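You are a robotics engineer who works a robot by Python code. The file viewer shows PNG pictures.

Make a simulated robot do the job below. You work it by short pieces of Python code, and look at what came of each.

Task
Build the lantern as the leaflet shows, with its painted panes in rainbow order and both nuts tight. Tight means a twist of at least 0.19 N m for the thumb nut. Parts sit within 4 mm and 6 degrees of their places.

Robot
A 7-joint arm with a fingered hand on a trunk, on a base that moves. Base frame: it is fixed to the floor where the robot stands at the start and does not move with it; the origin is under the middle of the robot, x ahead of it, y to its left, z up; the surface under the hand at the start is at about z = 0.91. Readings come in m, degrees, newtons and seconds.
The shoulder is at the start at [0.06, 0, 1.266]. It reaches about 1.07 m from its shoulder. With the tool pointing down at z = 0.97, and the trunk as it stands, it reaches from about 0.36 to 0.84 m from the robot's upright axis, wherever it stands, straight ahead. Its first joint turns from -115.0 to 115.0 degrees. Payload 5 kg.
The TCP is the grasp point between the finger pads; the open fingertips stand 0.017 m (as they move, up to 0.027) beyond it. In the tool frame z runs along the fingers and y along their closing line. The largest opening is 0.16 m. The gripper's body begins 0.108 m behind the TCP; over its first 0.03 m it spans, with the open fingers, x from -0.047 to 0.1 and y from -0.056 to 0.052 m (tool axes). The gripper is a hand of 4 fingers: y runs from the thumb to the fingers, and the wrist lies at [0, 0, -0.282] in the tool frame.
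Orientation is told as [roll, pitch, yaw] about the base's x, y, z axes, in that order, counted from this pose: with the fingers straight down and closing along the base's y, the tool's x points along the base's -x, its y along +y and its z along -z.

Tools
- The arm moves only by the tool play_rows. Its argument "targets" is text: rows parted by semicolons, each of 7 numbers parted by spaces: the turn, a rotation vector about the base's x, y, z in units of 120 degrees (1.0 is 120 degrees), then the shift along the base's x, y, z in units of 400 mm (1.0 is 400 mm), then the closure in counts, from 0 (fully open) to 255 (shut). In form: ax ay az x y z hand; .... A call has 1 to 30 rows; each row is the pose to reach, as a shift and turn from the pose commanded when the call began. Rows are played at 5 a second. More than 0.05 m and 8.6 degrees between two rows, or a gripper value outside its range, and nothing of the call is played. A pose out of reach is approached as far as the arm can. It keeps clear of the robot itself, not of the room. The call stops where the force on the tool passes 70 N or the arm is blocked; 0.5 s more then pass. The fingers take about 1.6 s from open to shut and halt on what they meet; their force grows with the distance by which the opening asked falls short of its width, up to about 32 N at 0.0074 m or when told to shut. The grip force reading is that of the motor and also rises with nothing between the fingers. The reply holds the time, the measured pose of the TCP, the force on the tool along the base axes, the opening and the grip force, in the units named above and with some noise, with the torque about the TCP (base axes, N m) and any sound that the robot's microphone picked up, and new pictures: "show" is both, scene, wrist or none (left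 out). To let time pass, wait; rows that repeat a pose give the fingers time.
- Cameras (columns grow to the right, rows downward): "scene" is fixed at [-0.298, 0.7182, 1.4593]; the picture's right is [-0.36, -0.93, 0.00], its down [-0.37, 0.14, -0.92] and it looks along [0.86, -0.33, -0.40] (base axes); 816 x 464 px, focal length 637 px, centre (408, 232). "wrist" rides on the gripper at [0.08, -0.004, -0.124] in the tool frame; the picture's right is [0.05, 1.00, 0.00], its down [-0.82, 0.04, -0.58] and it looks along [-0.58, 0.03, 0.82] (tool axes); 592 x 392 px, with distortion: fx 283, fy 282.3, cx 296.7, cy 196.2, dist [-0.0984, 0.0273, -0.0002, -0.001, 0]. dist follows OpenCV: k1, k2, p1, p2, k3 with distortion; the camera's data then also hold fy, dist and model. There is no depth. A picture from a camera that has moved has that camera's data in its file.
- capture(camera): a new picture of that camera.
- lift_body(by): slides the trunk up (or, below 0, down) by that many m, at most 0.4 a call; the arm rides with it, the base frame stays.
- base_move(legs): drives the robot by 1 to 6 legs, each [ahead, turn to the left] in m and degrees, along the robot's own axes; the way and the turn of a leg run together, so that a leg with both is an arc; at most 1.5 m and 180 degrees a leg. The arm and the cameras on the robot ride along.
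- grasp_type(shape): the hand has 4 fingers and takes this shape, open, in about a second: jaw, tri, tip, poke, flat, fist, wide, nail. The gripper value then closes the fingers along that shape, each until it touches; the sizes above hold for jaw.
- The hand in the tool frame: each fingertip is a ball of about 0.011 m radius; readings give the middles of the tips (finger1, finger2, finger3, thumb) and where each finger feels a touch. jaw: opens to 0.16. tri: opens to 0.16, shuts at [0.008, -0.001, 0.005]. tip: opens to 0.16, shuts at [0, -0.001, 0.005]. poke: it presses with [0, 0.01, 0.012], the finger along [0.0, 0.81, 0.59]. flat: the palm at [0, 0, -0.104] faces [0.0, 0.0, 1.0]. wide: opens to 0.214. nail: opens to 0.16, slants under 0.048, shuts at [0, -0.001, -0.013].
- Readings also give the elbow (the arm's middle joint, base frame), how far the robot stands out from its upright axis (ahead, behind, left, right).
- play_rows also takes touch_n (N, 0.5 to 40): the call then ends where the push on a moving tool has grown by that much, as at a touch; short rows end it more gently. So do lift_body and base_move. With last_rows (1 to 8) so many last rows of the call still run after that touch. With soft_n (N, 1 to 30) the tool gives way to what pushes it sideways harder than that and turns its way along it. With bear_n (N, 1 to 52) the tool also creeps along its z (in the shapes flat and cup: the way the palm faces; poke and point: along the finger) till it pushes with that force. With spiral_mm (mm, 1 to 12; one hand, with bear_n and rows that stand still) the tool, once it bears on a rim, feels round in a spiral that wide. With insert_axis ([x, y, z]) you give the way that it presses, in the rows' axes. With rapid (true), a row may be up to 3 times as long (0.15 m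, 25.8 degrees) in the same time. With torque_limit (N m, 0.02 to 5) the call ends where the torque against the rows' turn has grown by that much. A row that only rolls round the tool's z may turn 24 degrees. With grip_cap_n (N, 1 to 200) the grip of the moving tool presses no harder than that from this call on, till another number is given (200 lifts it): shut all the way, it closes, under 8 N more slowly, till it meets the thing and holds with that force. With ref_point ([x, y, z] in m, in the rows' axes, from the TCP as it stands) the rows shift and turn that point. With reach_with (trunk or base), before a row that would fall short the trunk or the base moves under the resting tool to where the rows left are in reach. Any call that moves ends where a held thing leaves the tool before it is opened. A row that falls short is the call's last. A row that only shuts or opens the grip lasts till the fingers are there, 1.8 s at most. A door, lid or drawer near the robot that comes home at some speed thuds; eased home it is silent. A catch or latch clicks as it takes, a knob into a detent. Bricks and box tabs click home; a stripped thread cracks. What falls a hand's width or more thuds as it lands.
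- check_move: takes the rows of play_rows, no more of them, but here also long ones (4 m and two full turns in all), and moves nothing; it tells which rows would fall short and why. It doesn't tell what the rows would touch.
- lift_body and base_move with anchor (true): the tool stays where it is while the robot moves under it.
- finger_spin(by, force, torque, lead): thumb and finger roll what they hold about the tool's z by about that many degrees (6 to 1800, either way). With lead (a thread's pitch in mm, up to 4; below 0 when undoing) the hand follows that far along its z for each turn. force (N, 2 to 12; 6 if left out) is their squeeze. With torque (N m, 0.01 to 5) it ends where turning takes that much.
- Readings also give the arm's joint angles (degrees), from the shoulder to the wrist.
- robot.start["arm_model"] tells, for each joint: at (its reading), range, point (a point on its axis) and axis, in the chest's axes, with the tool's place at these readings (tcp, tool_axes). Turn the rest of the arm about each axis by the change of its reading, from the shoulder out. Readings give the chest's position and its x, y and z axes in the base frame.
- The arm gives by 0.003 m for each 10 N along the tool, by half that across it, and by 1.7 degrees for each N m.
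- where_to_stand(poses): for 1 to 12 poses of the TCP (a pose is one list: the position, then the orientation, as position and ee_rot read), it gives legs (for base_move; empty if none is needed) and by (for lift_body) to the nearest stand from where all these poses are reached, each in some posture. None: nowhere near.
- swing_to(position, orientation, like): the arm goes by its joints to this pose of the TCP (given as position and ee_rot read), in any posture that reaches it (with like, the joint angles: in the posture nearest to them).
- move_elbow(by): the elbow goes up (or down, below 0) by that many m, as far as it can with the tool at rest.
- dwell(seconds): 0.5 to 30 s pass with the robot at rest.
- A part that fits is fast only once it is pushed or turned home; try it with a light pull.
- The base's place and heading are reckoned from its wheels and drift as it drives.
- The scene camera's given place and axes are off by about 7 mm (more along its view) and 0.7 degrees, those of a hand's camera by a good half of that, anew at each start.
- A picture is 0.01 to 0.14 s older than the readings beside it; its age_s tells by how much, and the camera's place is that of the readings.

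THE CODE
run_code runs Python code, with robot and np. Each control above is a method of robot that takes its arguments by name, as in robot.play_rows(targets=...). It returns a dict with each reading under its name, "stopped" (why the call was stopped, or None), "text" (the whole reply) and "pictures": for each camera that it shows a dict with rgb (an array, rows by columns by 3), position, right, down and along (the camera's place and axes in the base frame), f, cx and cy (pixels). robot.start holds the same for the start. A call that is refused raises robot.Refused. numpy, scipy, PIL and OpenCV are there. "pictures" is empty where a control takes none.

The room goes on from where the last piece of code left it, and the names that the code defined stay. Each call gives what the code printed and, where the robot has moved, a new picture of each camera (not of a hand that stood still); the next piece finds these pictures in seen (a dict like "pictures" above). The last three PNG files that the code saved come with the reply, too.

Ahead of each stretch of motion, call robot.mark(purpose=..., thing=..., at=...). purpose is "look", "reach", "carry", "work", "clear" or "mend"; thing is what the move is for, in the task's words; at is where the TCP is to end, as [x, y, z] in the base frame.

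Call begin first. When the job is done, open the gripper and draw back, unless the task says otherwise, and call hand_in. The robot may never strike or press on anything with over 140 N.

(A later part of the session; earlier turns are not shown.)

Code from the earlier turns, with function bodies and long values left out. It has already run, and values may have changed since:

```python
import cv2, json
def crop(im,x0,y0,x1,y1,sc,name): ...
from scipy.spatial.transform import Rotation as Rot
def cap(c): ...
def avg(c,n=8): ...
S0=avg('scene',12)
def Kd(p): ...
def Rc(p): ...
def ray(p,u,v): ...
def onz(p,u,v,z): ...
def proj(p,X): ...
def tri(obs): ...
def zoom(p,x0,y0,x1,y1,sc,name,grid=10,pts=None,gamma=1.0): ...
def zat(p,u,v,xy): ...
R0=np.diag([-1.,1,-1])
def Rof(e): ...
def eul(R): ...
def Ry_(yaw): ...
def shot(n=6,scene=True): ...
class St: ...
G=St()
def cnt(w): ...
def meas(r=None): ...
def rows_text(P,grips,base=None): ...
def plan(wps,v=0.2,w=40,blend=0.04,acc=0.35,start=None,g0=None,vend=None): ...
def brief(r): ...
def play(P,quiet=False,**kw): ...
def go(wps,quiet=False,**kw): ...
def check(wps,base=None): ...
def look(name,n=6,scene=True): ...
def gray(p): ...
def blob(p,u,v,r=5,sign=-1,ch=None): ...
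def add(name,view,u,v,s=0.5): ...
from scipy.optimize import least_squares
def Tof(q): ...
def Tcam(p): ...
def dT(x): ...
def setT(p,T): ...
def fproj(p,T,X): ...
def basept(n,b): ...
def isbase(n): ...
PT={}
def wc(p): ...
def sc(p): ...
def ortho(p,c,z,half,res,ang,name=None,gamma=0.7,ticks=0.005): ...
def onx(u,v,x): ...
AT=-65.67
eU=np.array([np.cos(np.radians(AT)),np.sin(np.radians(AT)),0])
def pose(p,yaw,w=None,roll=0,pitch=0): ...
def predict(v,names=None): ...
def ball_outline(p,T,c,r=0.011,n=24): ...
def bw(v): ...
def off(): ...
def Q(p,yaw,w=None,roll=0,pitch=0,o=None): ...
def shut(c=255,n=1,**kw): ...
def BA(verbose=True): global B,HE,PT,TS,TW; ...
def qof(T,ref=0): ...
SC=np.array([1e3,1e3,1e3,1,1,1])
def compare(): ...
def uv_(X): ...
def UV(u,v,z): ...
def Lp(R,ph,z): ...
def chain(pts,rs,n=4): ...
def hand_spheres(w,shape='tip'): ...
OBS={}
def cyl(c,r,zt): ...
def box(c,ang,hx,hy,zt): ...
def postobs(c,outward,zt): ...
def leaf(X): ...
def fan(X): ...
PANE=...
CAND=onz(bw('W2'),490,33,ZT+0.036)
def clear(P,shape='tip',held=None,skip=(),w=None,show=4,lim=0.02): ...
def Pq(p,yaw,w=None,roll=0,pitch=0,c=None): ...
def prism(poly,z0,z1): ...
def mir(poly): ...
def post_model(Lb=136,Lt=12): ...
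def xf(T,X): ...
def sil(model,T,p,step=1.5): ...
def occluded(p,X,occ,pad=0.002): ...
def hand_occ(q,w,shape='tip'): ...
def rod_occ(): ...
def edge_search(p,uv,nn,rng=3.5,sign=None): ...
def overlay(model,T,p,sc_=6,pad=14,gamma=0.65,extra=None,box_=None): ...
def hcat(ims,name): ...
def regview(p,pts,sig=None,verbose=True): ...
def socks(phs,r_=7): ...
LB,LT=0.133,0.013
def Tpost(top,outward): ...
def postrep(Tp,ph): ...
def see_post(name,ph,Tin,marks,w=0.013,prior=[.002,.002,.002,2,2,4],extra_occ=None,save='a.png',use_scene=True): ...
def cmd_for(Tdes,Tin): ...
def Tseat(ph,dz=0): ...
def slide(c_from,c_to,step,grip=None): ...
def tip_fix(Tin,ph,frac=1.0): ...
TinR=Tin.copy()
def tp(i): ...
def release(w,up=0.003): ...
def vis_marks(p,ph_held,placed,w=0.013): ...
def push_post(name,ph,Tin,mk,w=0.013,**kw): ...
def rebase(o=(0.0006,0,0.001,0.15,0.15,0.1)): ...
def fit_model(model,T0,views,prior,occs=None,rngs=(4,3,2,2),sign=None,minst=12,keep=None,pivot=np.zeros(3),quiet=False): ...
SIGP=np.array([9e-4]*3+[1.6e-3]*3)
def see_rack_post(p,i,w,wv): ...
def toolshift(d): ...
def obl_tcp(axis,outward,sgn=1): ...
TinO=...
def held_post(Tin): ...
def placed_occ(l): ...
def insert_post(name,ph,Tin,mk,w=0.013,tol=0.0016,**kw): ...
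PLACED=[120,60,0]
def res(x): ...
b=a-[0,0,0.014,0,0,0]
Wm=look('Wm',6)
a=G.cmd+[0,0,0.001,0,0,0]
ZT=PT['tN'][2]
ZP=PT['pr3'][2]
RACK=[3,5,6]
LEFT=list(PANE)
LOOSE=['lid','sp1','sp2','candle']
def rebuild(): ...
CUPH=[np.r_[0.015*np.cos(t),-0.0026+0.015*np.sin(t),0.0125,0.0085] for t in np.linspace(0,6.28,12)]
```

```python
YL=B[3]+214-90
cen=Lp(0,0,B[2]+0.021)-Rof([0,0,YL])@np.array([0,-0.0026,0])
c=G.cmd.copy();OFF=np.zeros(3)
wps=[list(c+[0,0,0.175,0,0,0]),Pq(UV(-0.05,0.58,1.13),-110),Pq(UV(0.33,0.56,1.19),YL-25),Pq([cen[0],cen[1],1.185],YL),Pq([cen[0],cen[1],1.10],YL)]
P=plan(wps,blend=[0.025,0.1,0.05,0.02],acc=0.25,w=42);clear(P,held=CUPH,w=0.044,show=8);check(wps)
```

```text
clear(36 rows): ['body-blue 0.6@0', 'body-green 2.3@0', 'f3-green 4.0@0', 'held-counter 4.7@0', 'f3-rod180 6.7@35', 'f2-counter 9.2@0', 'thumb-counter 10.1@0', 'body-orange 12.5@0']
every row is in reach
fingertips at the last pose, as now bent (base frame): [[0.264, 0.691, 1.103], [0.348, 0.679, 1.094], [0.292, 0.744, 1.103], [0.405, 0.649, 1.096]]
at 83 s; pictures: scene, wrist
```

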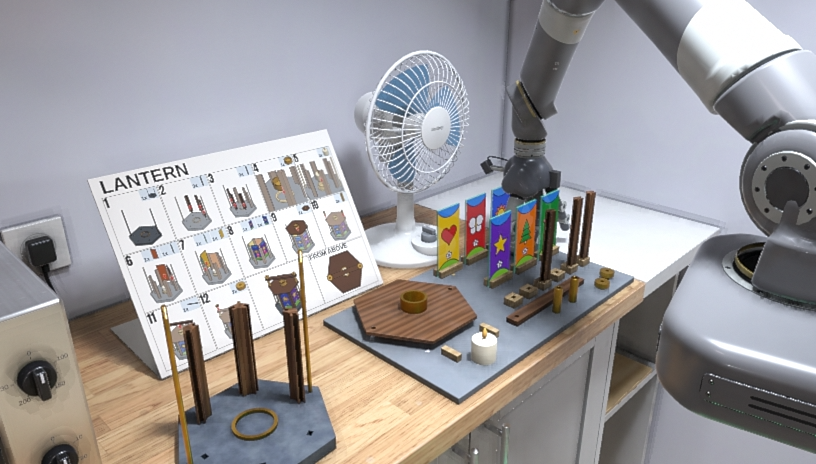

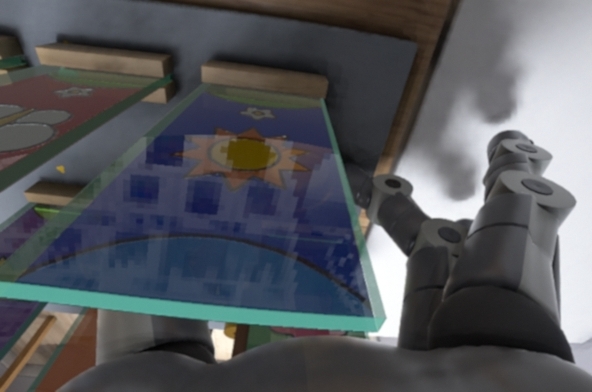

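```python
robot.mark(purpose='carry',thing='candle cup into the ring of the base',at=list(cen))
r=go([list(c+[0,0,0.165,0,0,0])],acc=0.2,quiet=True);print(r['grip_width'],r['stopped'])
if r['grip_width']>0.038 and not r['stopped']:
    P=plan(wps[1:],blend=[0.1,0.05,0.02],acc=0.3,w=42.5,v=0.22);clear(P,held=CUPH,w=0.044,show=4)
    r=play(P)
Wn=look('Wn',8)
zoom(Wn,180,40,420,260,4.5,'a.png',10,gamma=0.7)
```

```text
0.0417 None
clear(31 rows): ['f3-rod180 6.7@30']
time 92.2 | position [0.3726, 0.6663, 1.1016] | ee_rot [-0.1, -0.1, 61.4] | force [-0.5, -0.1, -0.9] | torque [0.06, -0.02, 0.0] | grip_width 0.0409 | finger_force 10.1 | stop None
    fingertips: [[0.0306, 0.0942, 0.0051], [-0.0011, 0.0286, 0.0056], [-0.03, 0.0959, 0.0045], [0.0, -0.0342, 0.004]]
    touch: [-, [0.0016, 0.0201, 0.0054], -, [-0.0011, -0.0243, 0.0033]]
    joint angles: [-12.0, 35.0, 22.4, 90.5, -33.6, 67.4, -94.6]
    joints allow a turn about the tool's z of: [360.0, -90.0]
    meas-cmd [-2.24  1.21  1.6  -0.1  -0.1  -0.13]
at 92 s; pictures: scene, wrist, a.png
```

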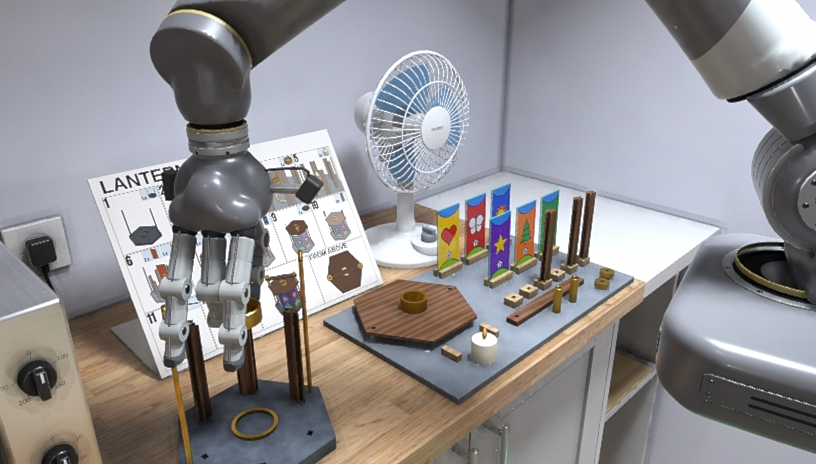

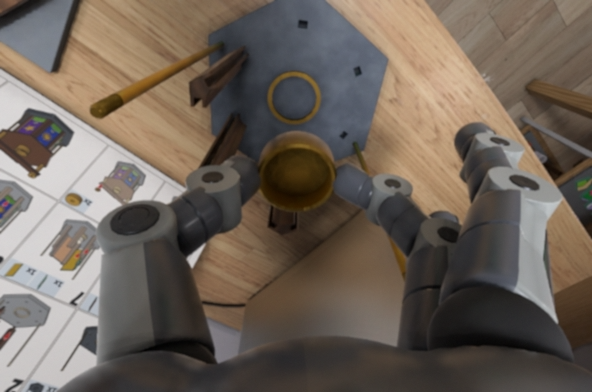

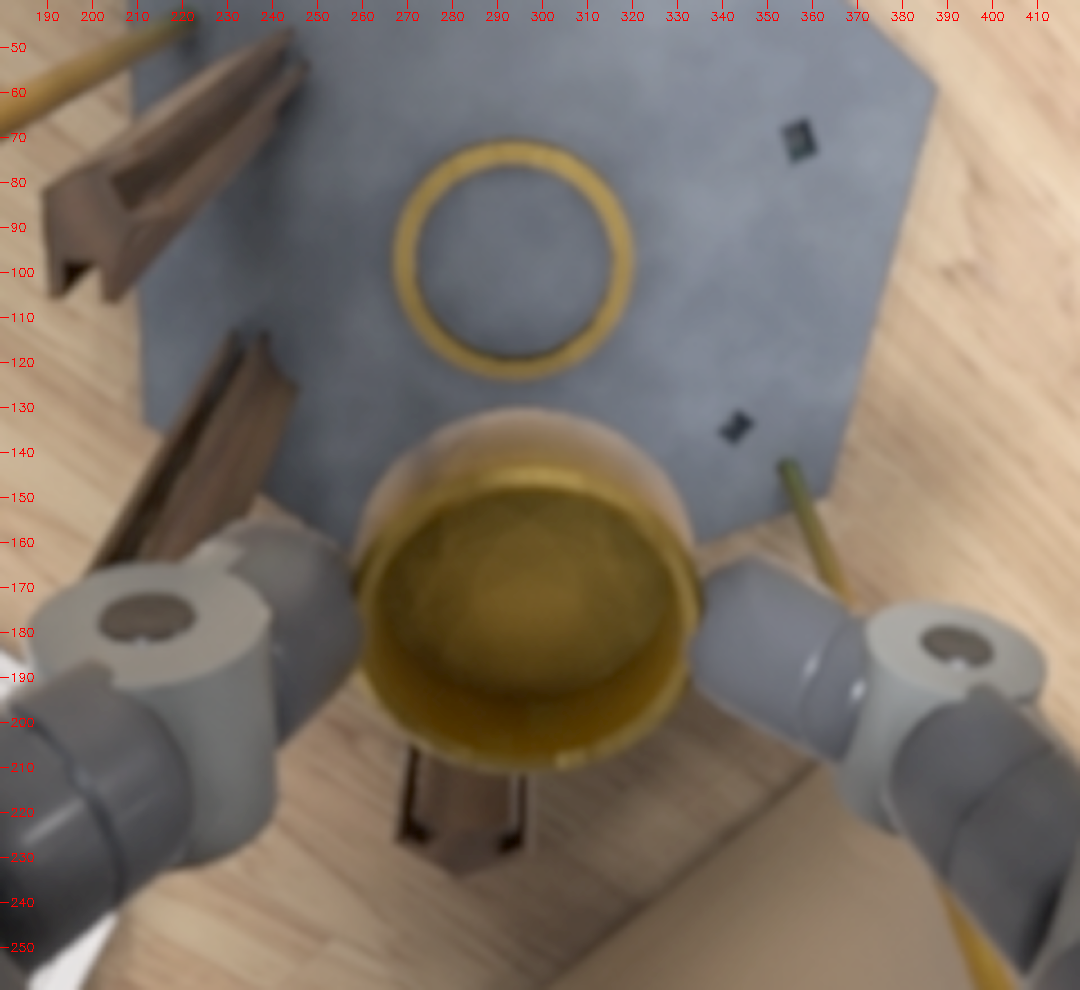

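```python
def circ(R,n=28): return [(R*np.cos(t),R*np.sin(t)) for t in np.linspace(0,2*np.pi,n,endpoint=False)]
wv=regview(Wn,socks([180,240,300]));G.true=Wn['true'];G.o=G.true-G.cmd;print((G.o*SC).round(2))
def Tup(p): T=np.eye(4);T[:3,3]=p;return T
def Tflip(p): T=np.eye(4);T[:3,:3]=R0;T[:3,3]=p;return T
occ=hand_occ(G.true,0.042)
for R_,H_ in((23,16),(23,17),(22.5,15),(23,14)):
    CM=[prism(circ(R_),0,H_)]
    Tc_=fit_model(CM,Tof(G.true)@Tflip([0,-0.002,0.021]),[wv],[.003,.003,.001,2,2,.01],occ,pivot=np.array([0,0,0.014]),minst=8)
    Ti=np.linalg.inv(Tof(G.true))@Tc_;print(R_,H_,(Ti[:3,3]*1e3).round(1),eul(Tc_[:3,:3]@R0).round(1))
    if (R_,H_)==(23,16): TinC=Ti;hcat([overlay(CM,Tc_,wv,5),overlay(CM,Tc_,sc(Wn['S']),7)],'a.png')
rr=[(onz(wv,u,v,B[2]+0.004)-Lp(0,0,0))[:2] for u,v in[(272.3,97),(315.8,97),(294,76.5),(294,120.3),(267,97),(320.5,97)]];print(np.linalg.norm(rr,axis=1).round(4))
```

```text
reg [-1.28 -0.69  1.15] [ 0.03 -0.02  0.02] {'s180': (-0.1, -0.1), 's240': (-0.0, -0.0), 's300': (0.1, 0.1)}
[-1.02  2.    0.46 -0.13 -0.12 -0.15]
fit n,med [(124, 0.26)] sd [0.27 0.29 0.54 1.57 1.49 0.01]
23 16 [ 0.8 -1.6 20. ] [-0.4  1.  61.4]
fit n,med [(122, 0.23)] sd [0.27 0.29 0.52 1.6  1.53 0.01]
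23 17 [ 0.6 -1.4 20.7] [ 0.2  1.3 61.4]
fit n,med [(123, 0.35)] sd [0.29 0.27 0.59 1.5  1.62 0.01]
22.5 15 [ 1.  -2.2 19.6] [-0.6 -1.  61.4]
fit n,med [(121, 0.25)] sd [0.26 0.25 0.61 1.39 1.39 0.01]
23 14 [ 0.9 -1.8 19.5] [-1.   0.3 61.4]
[0.0227 0.0233 0.0222 0.0244 0.0283 0.0282]
at 92 s; pictures: a.png
```

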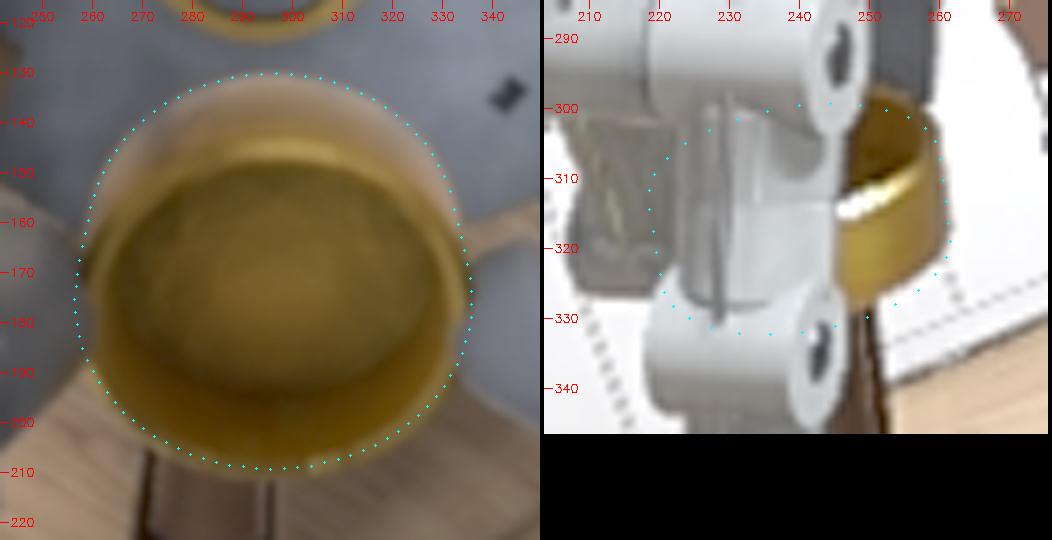

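```python
sv=sc(Wn['S'])
for R_,H_ in((22.5,16),(22.5,15),(22.8,16),(22.2,16)):
    CM=[prism(circ(R_),0,H_)]
    Tc_=fit_model(CM,Tof(G.true)@Tflip([0.001,-0.002,0.0185]),[wv,sv],[.003,.003,.003,5,5,.01],[occ,np.array([[0,0,0,0.001]])],pivot=np.array([0,0,0.014]),minst=8,keep=lambda i,s:(s[:,3]>247) if i==1 else np.ones(len(s),bool))
    Ti=np.linalg.inv(Tof(G.true))@Tc_;print(R_,H_,(Ti[:3,3]*1e3).round(1),eul(Tc_[:3,:3]@R0).round(1))
    if (R_,H_)==(22.5,16): TinC=Ti;hcat([overlay(CM,Tc_,wv,5),overlay(CM,Tc_,sv,7)],'a.png')
```

```text
fit n,med [(121, 0.28), (26, 0.32)] sd [0.21 0.27 0.35 1.49 1.19 0.01]
22.5 16 [ 2.6 -1.8 18. ] [-1.5  4.4 61.3]
fit n,med [(121, 0.25), (26, 0.36)] sd [0.22 0.23 0.35 1.31 1.14 0.01]
22.5 15 [ 2.6 -1.9 17.3] [-2.2  2.9 61.3]
fit n,med [(121, 0.22), (28, 0.29)] sd [0.23 0.28 0.34 1.48 1.29 0.01]
22.8 16 [ 2.  -1.6 18.1] [-0.3  3.2 61.4]
fit n,med [(121, 0.32), (25, 0.3)] sd [0.22 0.3  0.37 1.67 1.2  0.01]
22.2 16 [ 2.8 -2.  17.7] [-1.8  3.3 61.3]
at 92 s; pictures: a.png
```

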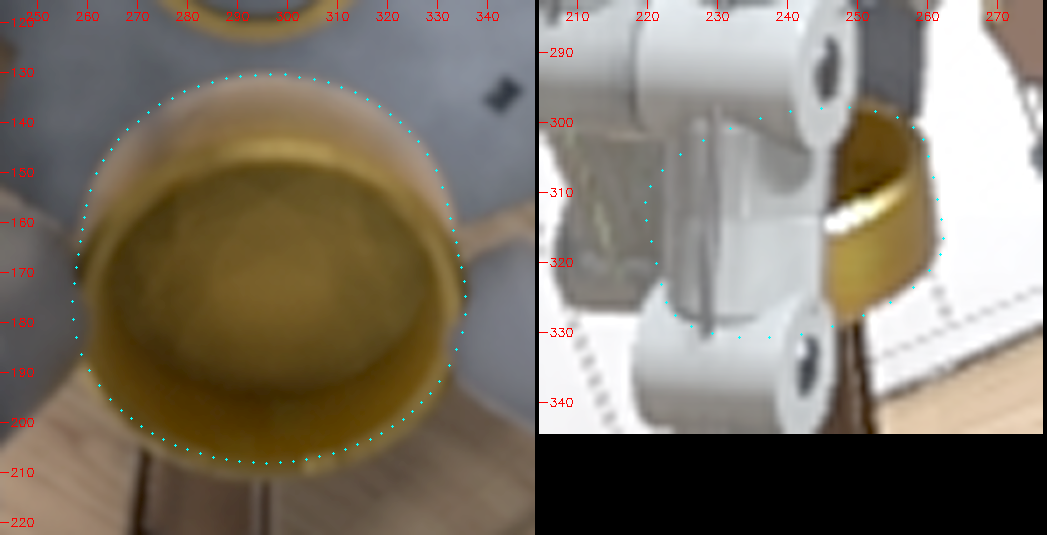

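```python
def circ_fit(obs,T0,R0_,H0,prior,fixR=0.0003,fixH=0.001):
    t=np.linspace(0,2*np.pi,720);sg=np.r_[prior[:3],np.radians(prior[3:5]),fixR,fixH]
    def res(x):
        T=T0@dT(np.r_[x[:5],0]);R_=R0_+x[5];H_=H0+x[6];r=list(x/sg)
        for p,top,u,v in obs:
            uv=fproj(p,Tcam(p),xf(T,np.c_[R_*np.cos(t),R_*np.sin(t),np.full(len(t),H_*top)]));i=np.argmin(((uv-[u,v])**2).sum(1))
            j=min(max(i,1),len(t)-2);d=uv[j+1]-uv[j-1];d/=np.linalg.norm(d);r.append(((uv[i]-[u,v])@[d[1],-d[0]])/0.5)
        return np.array(r)
    s=least_squares(res,np.zeros(7),x_scale=sg);print('R,H',round((R0_+s.x[5])*1e3,1),round((H0+s.x[6])*1e3,1),'res',(s.fun[7:]*0.5).round(1))
    return T0@dT(np.r_[s.x[:5],0])
obs=[(wv,1,296,143),(wv,1,296,211.3),(wv,1,258.5,176),(wv,1,335.5,176),(wv,1,270,203),(wv,1,322,203),(wv,0,295,130.3),(wv,0,275,136.5),(wv,0,318,138),(sv,0,249,327.5),(sv,0,257,322.7),(sv,0,261.6,316),(sv,1,250,297.7),(sv,1,259.8,303),(sv,1,247,315.5)]
Tc_=circ_fit(obs,Tof(G.true)@Tflip([0.001,-0.002,0.0185]),0.023,0.016,[.003,.003,.003,8,8])
TinC=np.linalg.inv(Tof(G.true))@Tc_;print((TinC[:3,3]*1e3).round(1),eul(Tc_[:3,:3]@R0).round(1),np.degrees(Rot.from_matrix(R0@TinC[:3,:3]).as_rotvec()).round(1))
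```

```text
R,H 22.4 16.2 res [ 0.2  0.4 -1.6 -0.8  0.5  0.1  1.1  0.8 -0.4 -0.4 -1.  -0.  -0.5 -0.2
 -0. ]
[ 1.8 -1.6 16.7] [-1.   0.  61.4] [-0.8  0.2  0. ]
at 92 s; pictures: none, as the robot has not moved
```

```python
TinC=Tflip([0.0018,-0.0016,0.0173])
def cmd_pt(target,off_tool,yaw,roll=0,pitch=0):
    return np.r_[np.array(target)-Rof([roll,pitch,yaw])@np.array(off_tool),roll,pitch,yaw]-G.o
e=cmd_pt(Lp(0,0,B[2]+0.008),TinC[:3,3],YL)
r=go([list(e[:2])+[1.085]+list(e[3:]),list(e)],v=0.08,blend=0.005)
Wo=look('Wo',8)
print(vis_marks(Wo,-1,PLACED,0.042))
zoom(Wo,180,40,440,260,4,'a.png',10,gamma=0.7)
```

```text
time 94.7 | position [0.3745, 0.6651, 0.9549] | ee_rot [0.0, -0.1, 61.9] | force [-1.1, 0.0, -1.1] | torque [0.02, -0.03, 0.05] | grip_width 0.0409 | finger_force 9.7 | stop None
    fingertips: [[0.0306, 0.0942, 0.0051], [-0.0011, 0.0286, 0.0056], [-0.03, 0.0959, 0.0045], [0.0, -0.0342, 0.004]]
    touch: [-, [0.0013, 0.0209, 0.0052], -, [-0.0012, -0.0241, 0.0046]]
    joint angles: [-13.9, 47.5, 19.3, 93.1, -34.3, 50.0, -85.6]
    joints allow a turn about the tool's z of: [340.0, -100.0]
    meas-cmd [-3.1   0.9  -0.63 -0.13 -0.22  0.22]
[240, 300]
at 95 s; pictures: scene, wrist, a.png
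```

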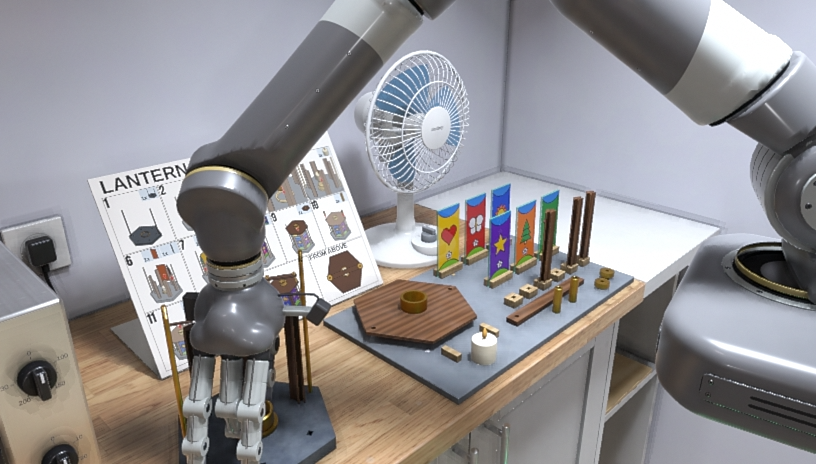

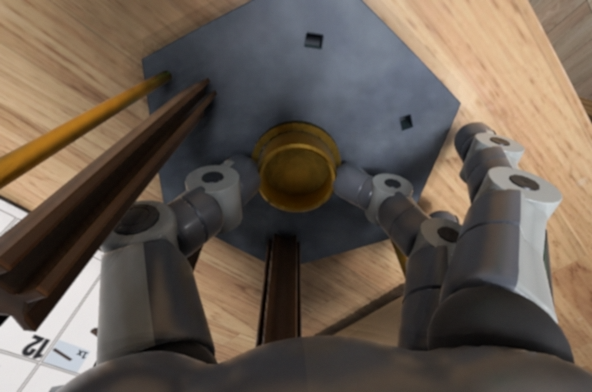

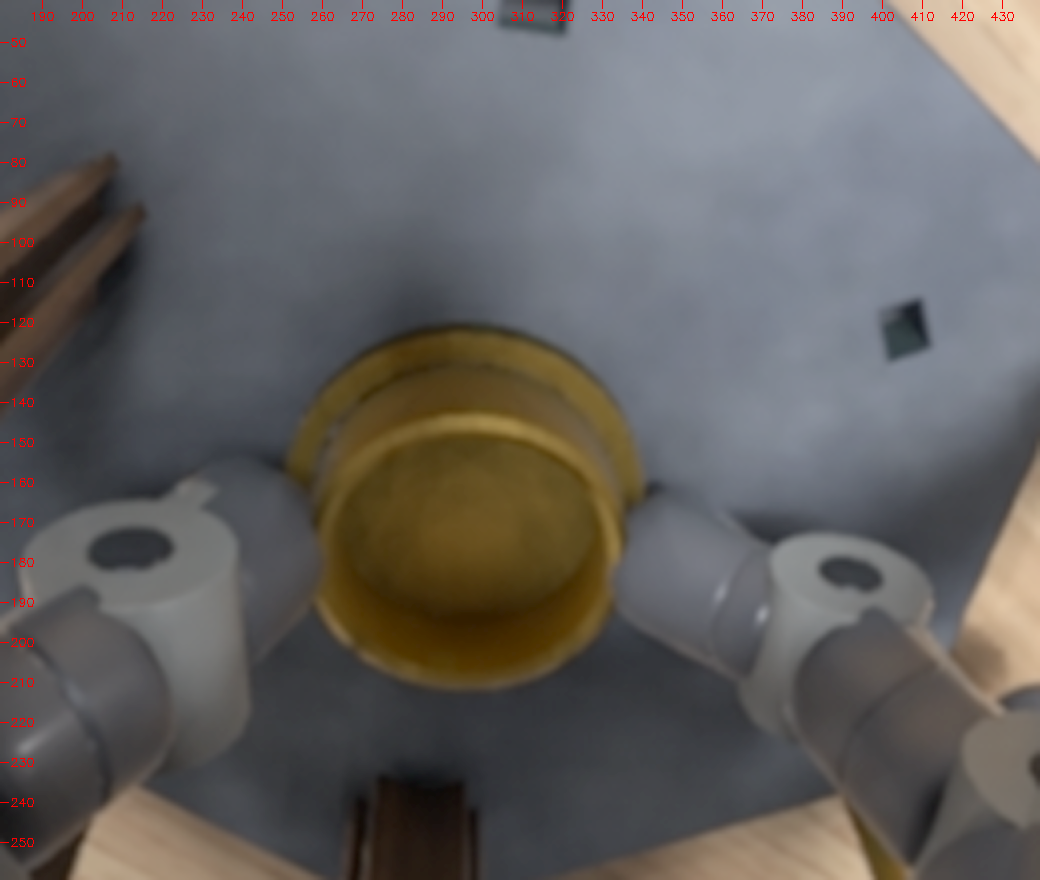

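```python
def regpts(p,obs,sig=None,circles=()):
    T0=Tof(p['tcp']);sig=SIGP if sig is None else sig
    XX=np.array([o[0] for o in obs]);UU=np.array([o[1:3] for o in obs],float)
    def res(x):
        T=T0@dT(x)@HE;r=[x/sig,((fproj(p,T,XX)-UU)/0.5).ravel()]
        return np.concatenate(r)
    s=least_squares(res,np.zeros(6),x_scale=sig);x=s.x
    print('reg',(x[:3]*1e3).round(2),np.degrees(x[3:]).round(2),(s.fun[6:]*0.5).round(1))
    p['true']=qof(T0@dT(x),p['tcp'][5]);G.true=p['true'];G.o=G.true-G.cmd
    return setT(p,T0@dT(x)@HE)
def hole(p,u,v,r=12,thr=0.82):
    g=gray(p);x0,y0=int(round(u)),int(round(v));yy,xx=np.mgrid[max(0,y0-r):y0+r+1,max(0,x0-r):x0+r+1];a=g[yy,xx]
    bg=np.median(np.r_[a[0],a[-1],a[:,0],a[:,-1]]);m=(a<thr*bg).astype(np.uint8)
    pts=np.c_[xx[m>0],yy[m>0]].astype(np.float32);h=cv2.convexHull(pts);M_=cv2.moments(h);return M_['m10']/M_['m00'],M_['m01']/M_['m00']
h1,h2=hole(Wo,313.5,40.5,14),hole(Wo,405.5,121.8,11);print(h1,h2)
wv=regpts(Wo,[(Lp(B[4],300,B[2]),*h1),(Lp(B[4],240,B[2]),*h2),(Lp(B[5],240,B[2]),461,103)])
print((xf(Tof(G.true),TinC[:3,3])-Lp(0,0,B[2]))*1e3,(G.o*SC).round(2))
t=np.linspace(0,2*np.pi,60);ring=lambda R,z:Lp(0,0,B[2]+z)+np.c_[R*np.cos(t),R*np.sin(t),0*t]
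hcat([zoom(Wo,235,105,360,220,6,None,10,gamma=0.6,pts=fproj(wv,Tcam(wv),np.vstack([ring(0.0282,0.004)]))),zoom(Wo,295,25,335,60,6,None,10,gamma=0.6,pts=[h1]),zoom(Wo['S'],235,385,295,445,8,None,10,gamma=0.6)],'a.png')
```

```text
(313.494068801898, 40.327995255041515) (405.8793650793651, 121.92169312169311)
reg [-0.57 -0.95  0.39] [ 0.01 -0.01  0.01] [ 0.  -0.1  0.1  0.4 -0.3 -0.2]
[-0.93553247 -1.01328329  6.52192483] [-1.99  0.95 -1.02 -0.14 -0.23  0.21]
at 95 s; pictures: a.png
```

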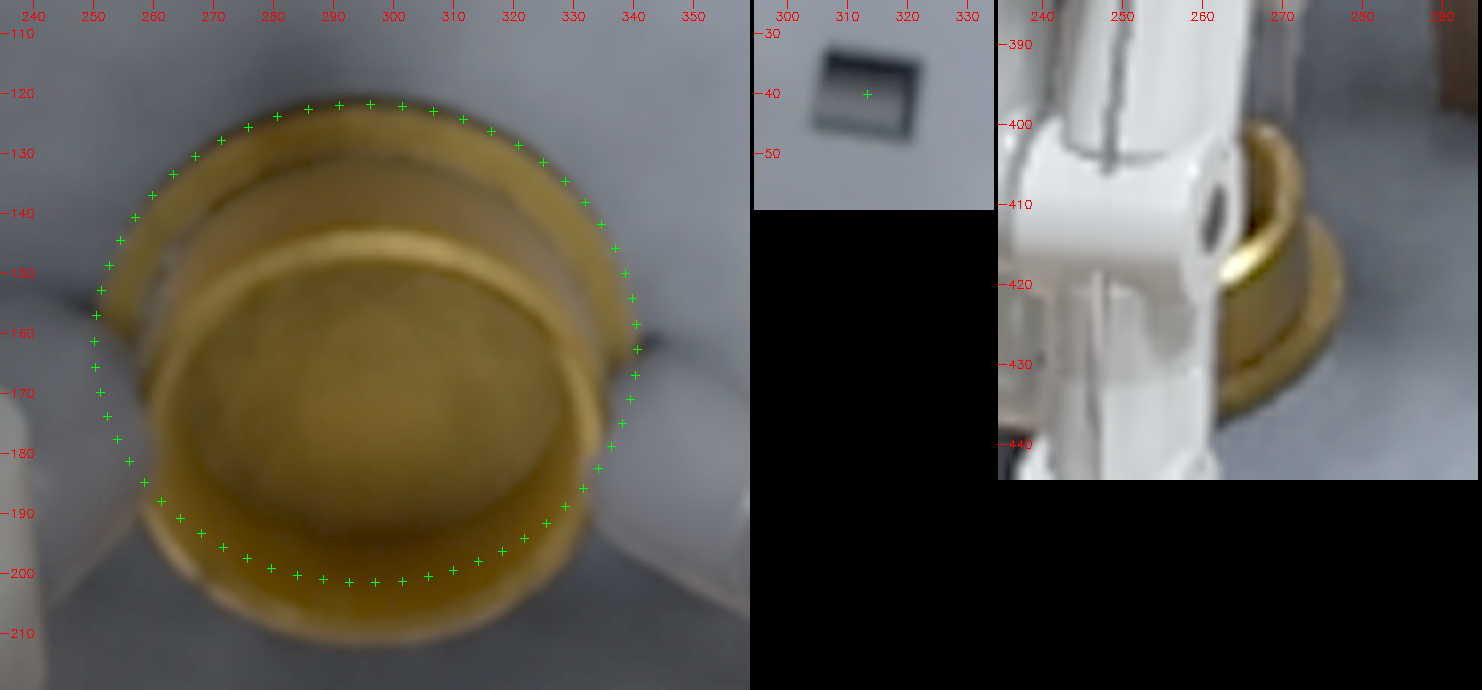

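```python
a=G.cmd+[0.001,0.0012,-0.0005,0,0,0]
r=play([list(a)+[255]]+slide(a,a-[0,0,0.008,0,0,0],0.0012),touch_n=2.5)
Wp=look('Wp',6)
hcat([zoom(Wp,235,105,360,220,5,None,10,gamma=0.6),zoom(Wp['S'],235,385,295,445,8,None,10,gamma=0.6)],'a.png')
```

```text
time 96.6 | position [0.3759, 0.6655, 0.9495] | ee_rot [0.0, -0.1, 61.9] | force [-0.9, -2.1, 1.1] | torque [0.0, -0.01, -0.01] | grip_width 0.0409 | finger_force 9.7 | stop stopped in row 7: the force on the tool changed by as much as was asked; the commanded pose now lies on the row's line, as far along as the tool got
    fingertips: [[0.0306, 0.0942, 0.0051], [-0.0011, 0.0286, 0.0056], [-0.03, 0.0959, 0.0045], [0.0, -0.0342, 0.004]]
    touch: [-, [0.0014, 0.0201, 0.006], -, [-0.0011, -0.0241, 0.0044]]
    joint angles: [-14.0, 48.2, 19.1, 92.7, -34.4, 49.7, -85.5]
    joints allow a turn about the tool's z of: [340.0, -100.0]
    stopped in row 7: the force on the tool changed by as much as was asked; the commanded pose now lies on the row's line, as far along as the tool got
    meas-cmd [0. 0. 0. 0. 0. 0.]
at 97 s; pictures: scene, wrist, a.png
```

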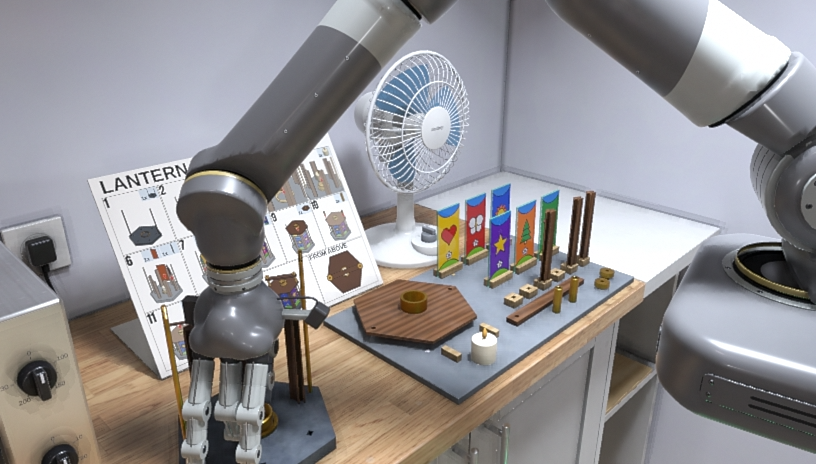

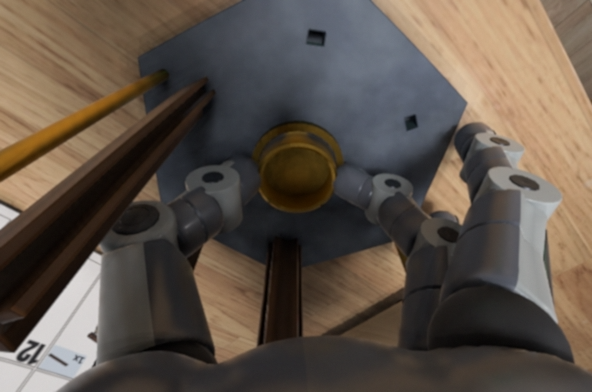

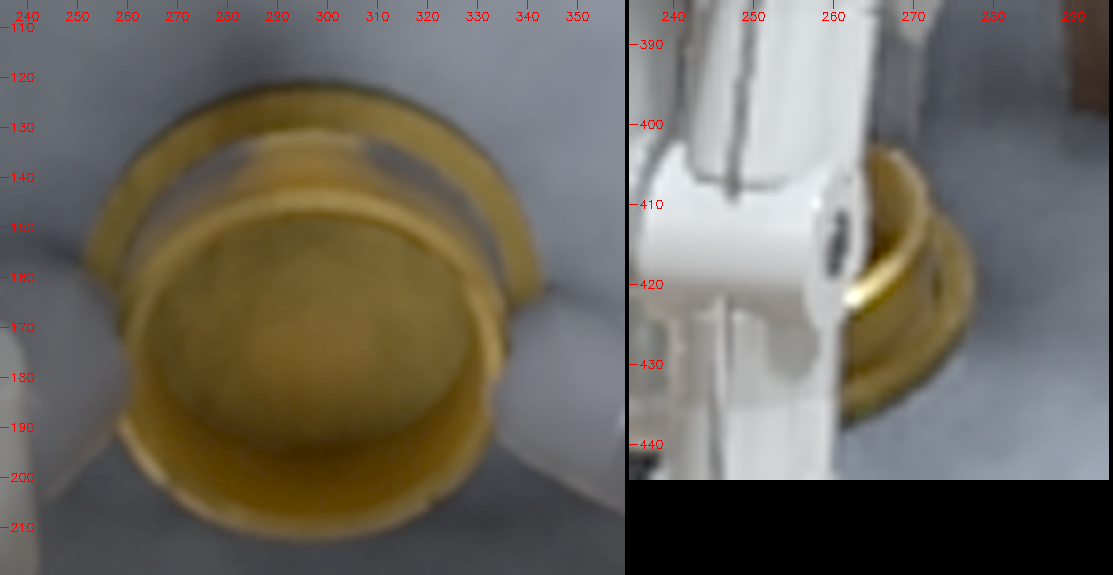

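```python
Sx=sc(S0);w0,w2=bw('W0'),bw('W2')
obs=[(Sx,1,471,338),(Sx,1,496.6,339),(Sx,1,483.5,346),(Sx,0,483.5,364.5),(Sx,0,495.6,357),(Sx,0,470.8,357),(w0,1,254.5,101),(w0,1,286,101),(w0,1,270.5,116.5),(w2,1,472.3,37),(w2,1,508.5,28),(w2,1,486,53),(w2,1,497,13),(w2,0,457.5,38)]
Tc_=circ_fit(obs,Tup([CAND[0],CAND[1],ZT]),0.019,0.035,[.005,.005,.0005,.1,.1],0.002,0.005);CAND=Tc_[:3,3].copy();print(CAND.round(4),uv_(CAND))
rebuild();del OBS['candle']
G.o=np.zeros(6);OFF=np.array([0,0,0.001])
c=G.cmd.copy();g=np.r_[CAND[:2],ZT+0.034]-Rof([0,0,YL])@np.array([0,-0.002,0])
wps=[list(c[:2])+[1.18]+list(c[3:])+[cnt(0.054)],Pq([0.37,0.50,1.17],YL),Pq([g[0],g[1],1.03],YL),Pq(g,YL,0.054)]
P=plan(wps,blend=[0.025,0.06,0.04],g0=cnt(0.054));clear(P,show=8);check(wps)
```

```text
R,H 18.5 33.8 res [ 0.1 -0.1  0.1 -1.4  0.6 -0.4 -0.1  0.3  0.   0.1  0.2  0.2  0.  -0.5]
[0.4139 0.3284 0.9217] [0.129 0.512 0.922]
clear(20 rows): ['thumb-p60 -1.0@0', 'f3-rod180 4.2@0', 'thumb-p0 9.0@0', 'body-p60 15.7@0', 'body-p120 16.3@0', 'f2-counter 17.0@19', 'body-p0 17.1@0', 'thumb-counter 18.0@19']
every row is in reach
fingertips at the last pose, as now bent (base frame): [[0.317, 0.348, 0.95], [0.389, 0.343, 0.948], [0.344, 0.402, 0.95], [0.444, 0.314, 0.95]]
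at 97 s; pictures: scene, wrist
```

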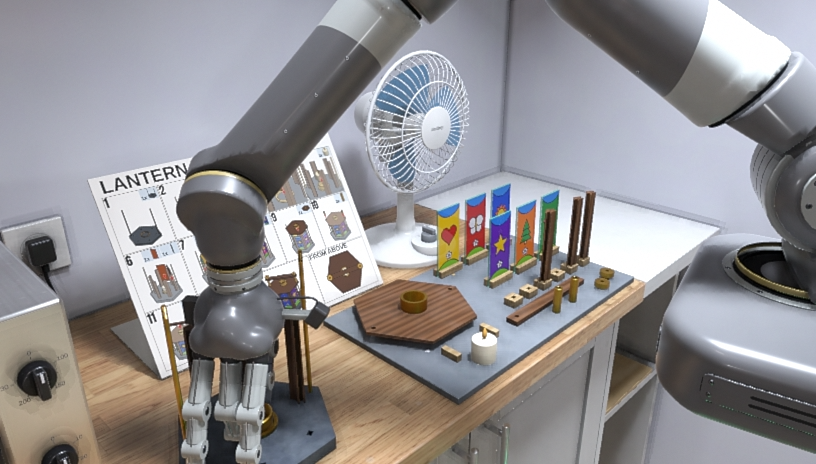

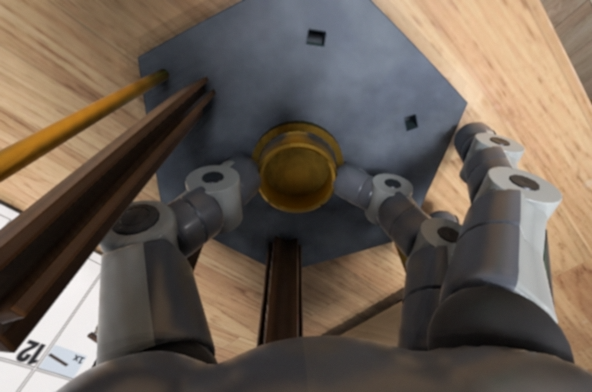

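```python
g[2]=ZT+0.0335
wps[-1]=Pq(g,YL,0.054);P=plan(wps,blend=[0.025,0.06,0.04],g0=cnt(0.054),acc=0.25)
robot.mark(purpose='clear',thing='candle cup',at=[c[0],c[1],1.17])
r=play([list(c)+[cnt(0.054)]],quiet=True)
robot.mark(purpose='reach',thing='candle',at=list(g))
r=play(P)
Wq=look('Wq',8);wv=wc(Wq)
KM=[prism(circ(18.8),0,34)]
Tk=fit_model(KM,Tup(CAND),[wv],[.003,.003,.0005,.1,.1,.01],hand_occ(Wq['tcp'],0.054),sign=(-.6,-.6,-.3))
print('candle in tool',((np.linalg.inv(Tof(Wq['tcp']))@Tk)[:3,3]*1e3).round(1))
hcat([overlay(KM,Tk,wv,4,pad=30),zoom(Wq['S'],170,360,340,464,5,None,10,gamma=0.7)],'a.png')
```

```text
time 102.7 | position [0.4171, 0.3282, 0.9538] | ee_rot [0.1, 0.2, 61.4] | force [0.0, 0.1, 0.5] | torque [-0.02, 0.0, 0.02] | grip_width 0.0539 | finger_force 0.1 | stop None
    fingertips: [[0.0302, 0.1245, -0.0147], [-0.0001, 0.0375, 0.0054], [-0.0304, 0.1219, -0.0125], [0.0002, -0.0391, 0.0041]]
    joint angles: [12.9, 25.7, 10.9, 136.7, -20.2, 21.7, -109.6]
    joints allow a turn about the tool's z of: [360.0, -100.0]
    meas-cmd [ 4.99 -1.19  0.68  0.1   0.2  -0.13]
fit n,med [(126, 0.45)] sd [0.15 0.29 0.39 0.1  0.1  0.01]
candle in tool [ 1.6  1.6 33.7]
at 103 s; pictures: scene, wrist, a.png
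```

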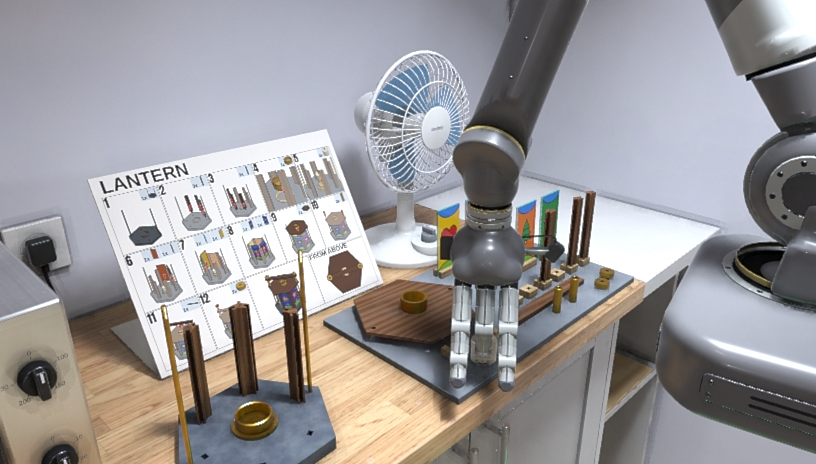

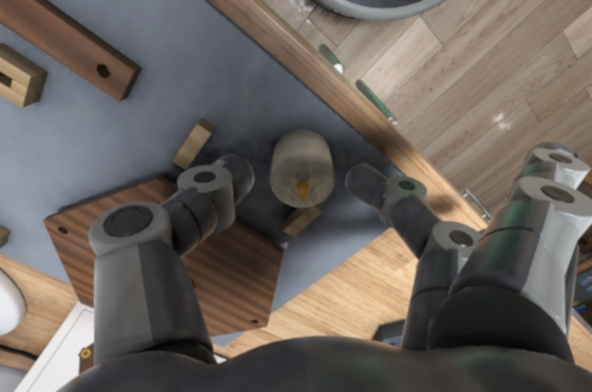

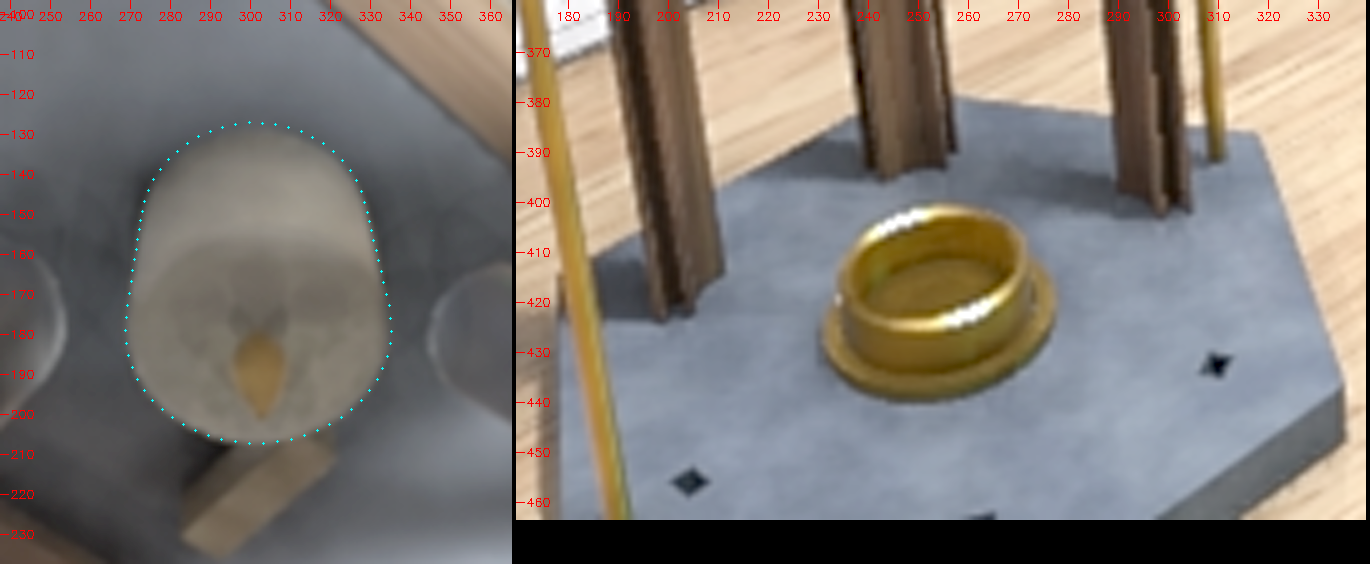

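```python
a=toolshift([0.0016,0.0028,0])
r=play([list(a)+[cnt(0.048)],list(a)+[255]],grip_cap_n=12,quiet=True);print(r['grip_width'],r.get('touch'))
Wr=look('Wr',6,scene=False);wv=wc(Wr)
Tk=fit_model(KM,Tof(Wr['tcp'])@Tflip([0,-0.0015,0.0337]),[wv],[.003,.003,.0005,.5,.5,.01],hand_occ(Wr['tcp'],0.038),sign=(-.6,-.6,-.3))
TinK=np.linalg.inv(Tof(Wr['tcp']))@Tk;print((TinK[:3,3]*1e3).round(1))
KH=[np.r_[0,-0.0015,z,0.019] for z in(0.0,0.008,0.015)]
G.o=np.zeros(6);OFF=np.zeros(3)
e=cmd_pt(Lp(0,0,B[2]+0.016+0.006),TinK[:3,3],YL);c=G.cmd.copy()
wps=[list(c+[0,0,0.08,0,0,0]),Pq([0.37,0.50,1.18],YL),list(e[:2])+[1.19]+list(e[3:]),list(e[:2])+[1.10]+list(e[3:]),list(e)]
P=plan(wps,blend=[0.04,0.06,0.025,0.01],acc=0.22);clear(P,held=KH,w=0.036,show=6)
robot.mark(purpose='carry',thing='candle into the cup',at=list(Lp(0,0,B[2]+0.036)))
if r['grip_width']>0.03: r=play(P)
Ws=look('Ws',8)
hcat([zoom(Ws,235,25,430,225,4,None,10,gamma=0.6),zoom(Ws['S'],225,360,300,445,8,None,10,gamma=0.6)],'a.png')
```

```text
0.0323 [None, [-0.0003, 0.0196, 0.0056], None, [-0.0001, -0.0178, 0.0038]]
fit n,med [(112, 0.24)] sd [0.29 0.13 0.38 0.38 0.46 0.01]
[-1.2  1.  34. ]
clear(21 rows): ['thumb-p60 1.0@18', 'held-counter 2.9@0', 'f3-rod180 5.1@16', 'thumb-p0 6.6@18', 'f2-counter 19.9@0']
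time 106.7 | position [0.3889, 0.4209, 1.116] | ee_rot [-0.1, 0.1, 61.4] | force [-0.4, -1.3, 0.1] | torque [0.03, 0.01, -0.01] | grip_width 0.0086 | finger_force 0.0 | stop stopped in row 9: the held thing left the tool; the commanded pose is now the measured one
    fingertips: [[0.0299, 0.1239, -0.0146], [-0.0002, 0.0148, 0.0059], [-0.0301, 0.1233, -0.0148], [-0.0007, -0.0181, 0.0035]]
    joint angles: [10.5, 8.1, 22.3, 126.8, -18.6, 53.4, -114.4]
    joints allow a turn about the tool's z of: [290.0, -60.0]
    heard: thud
    stopped in row 9: the held thing left the tool; the commanded pose is now the measured one
    meas-cmd [0. 0. 0. 0. 0. 0.]
at 108 s; pictures: scene, wrist, a.png
```

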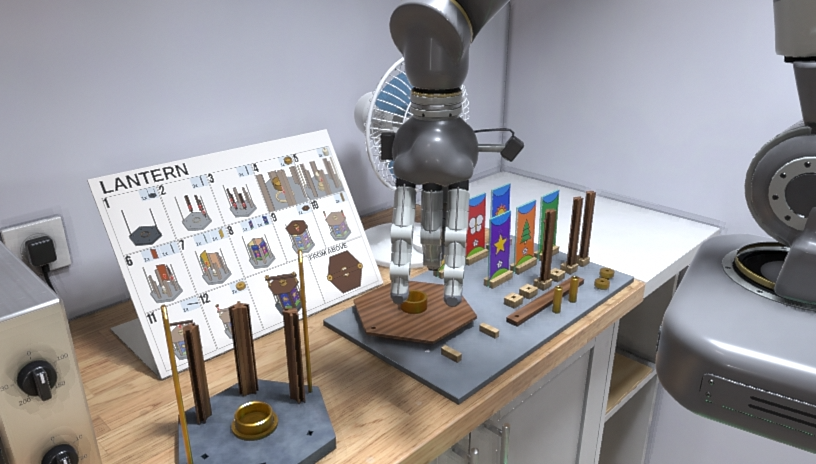

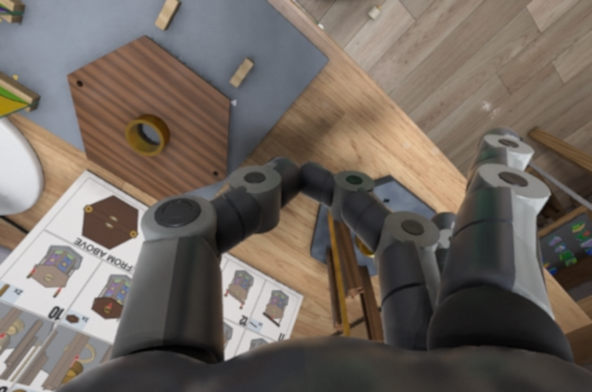

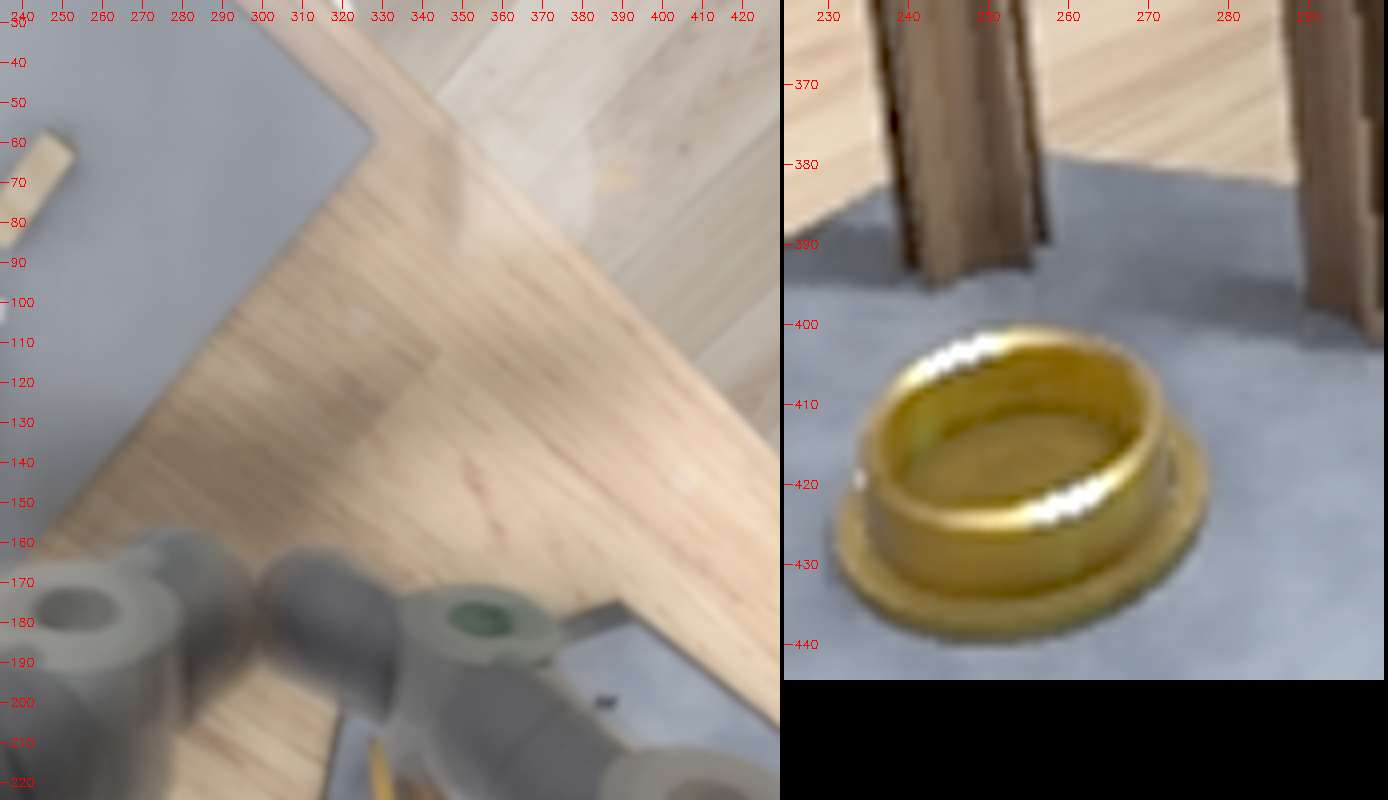

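```python
Wt=look('Wt',6);wv=wc(Wt)
zoom(Wt,300,0,460,110,8,'a.png',10)
X=onz(wv,373,13,0.019);print(X,uv_(X),G.last['robot x, y, heading'],G.last['stands out'])
```

```text
[0.09737763 0.47778477 0.019     ] [0.395 0.286 0.019] [0.0674, 0.0921, 36.5] [0.512, 0.302, 0.345, 0.345]
at 108 s; pictures: a.png
```

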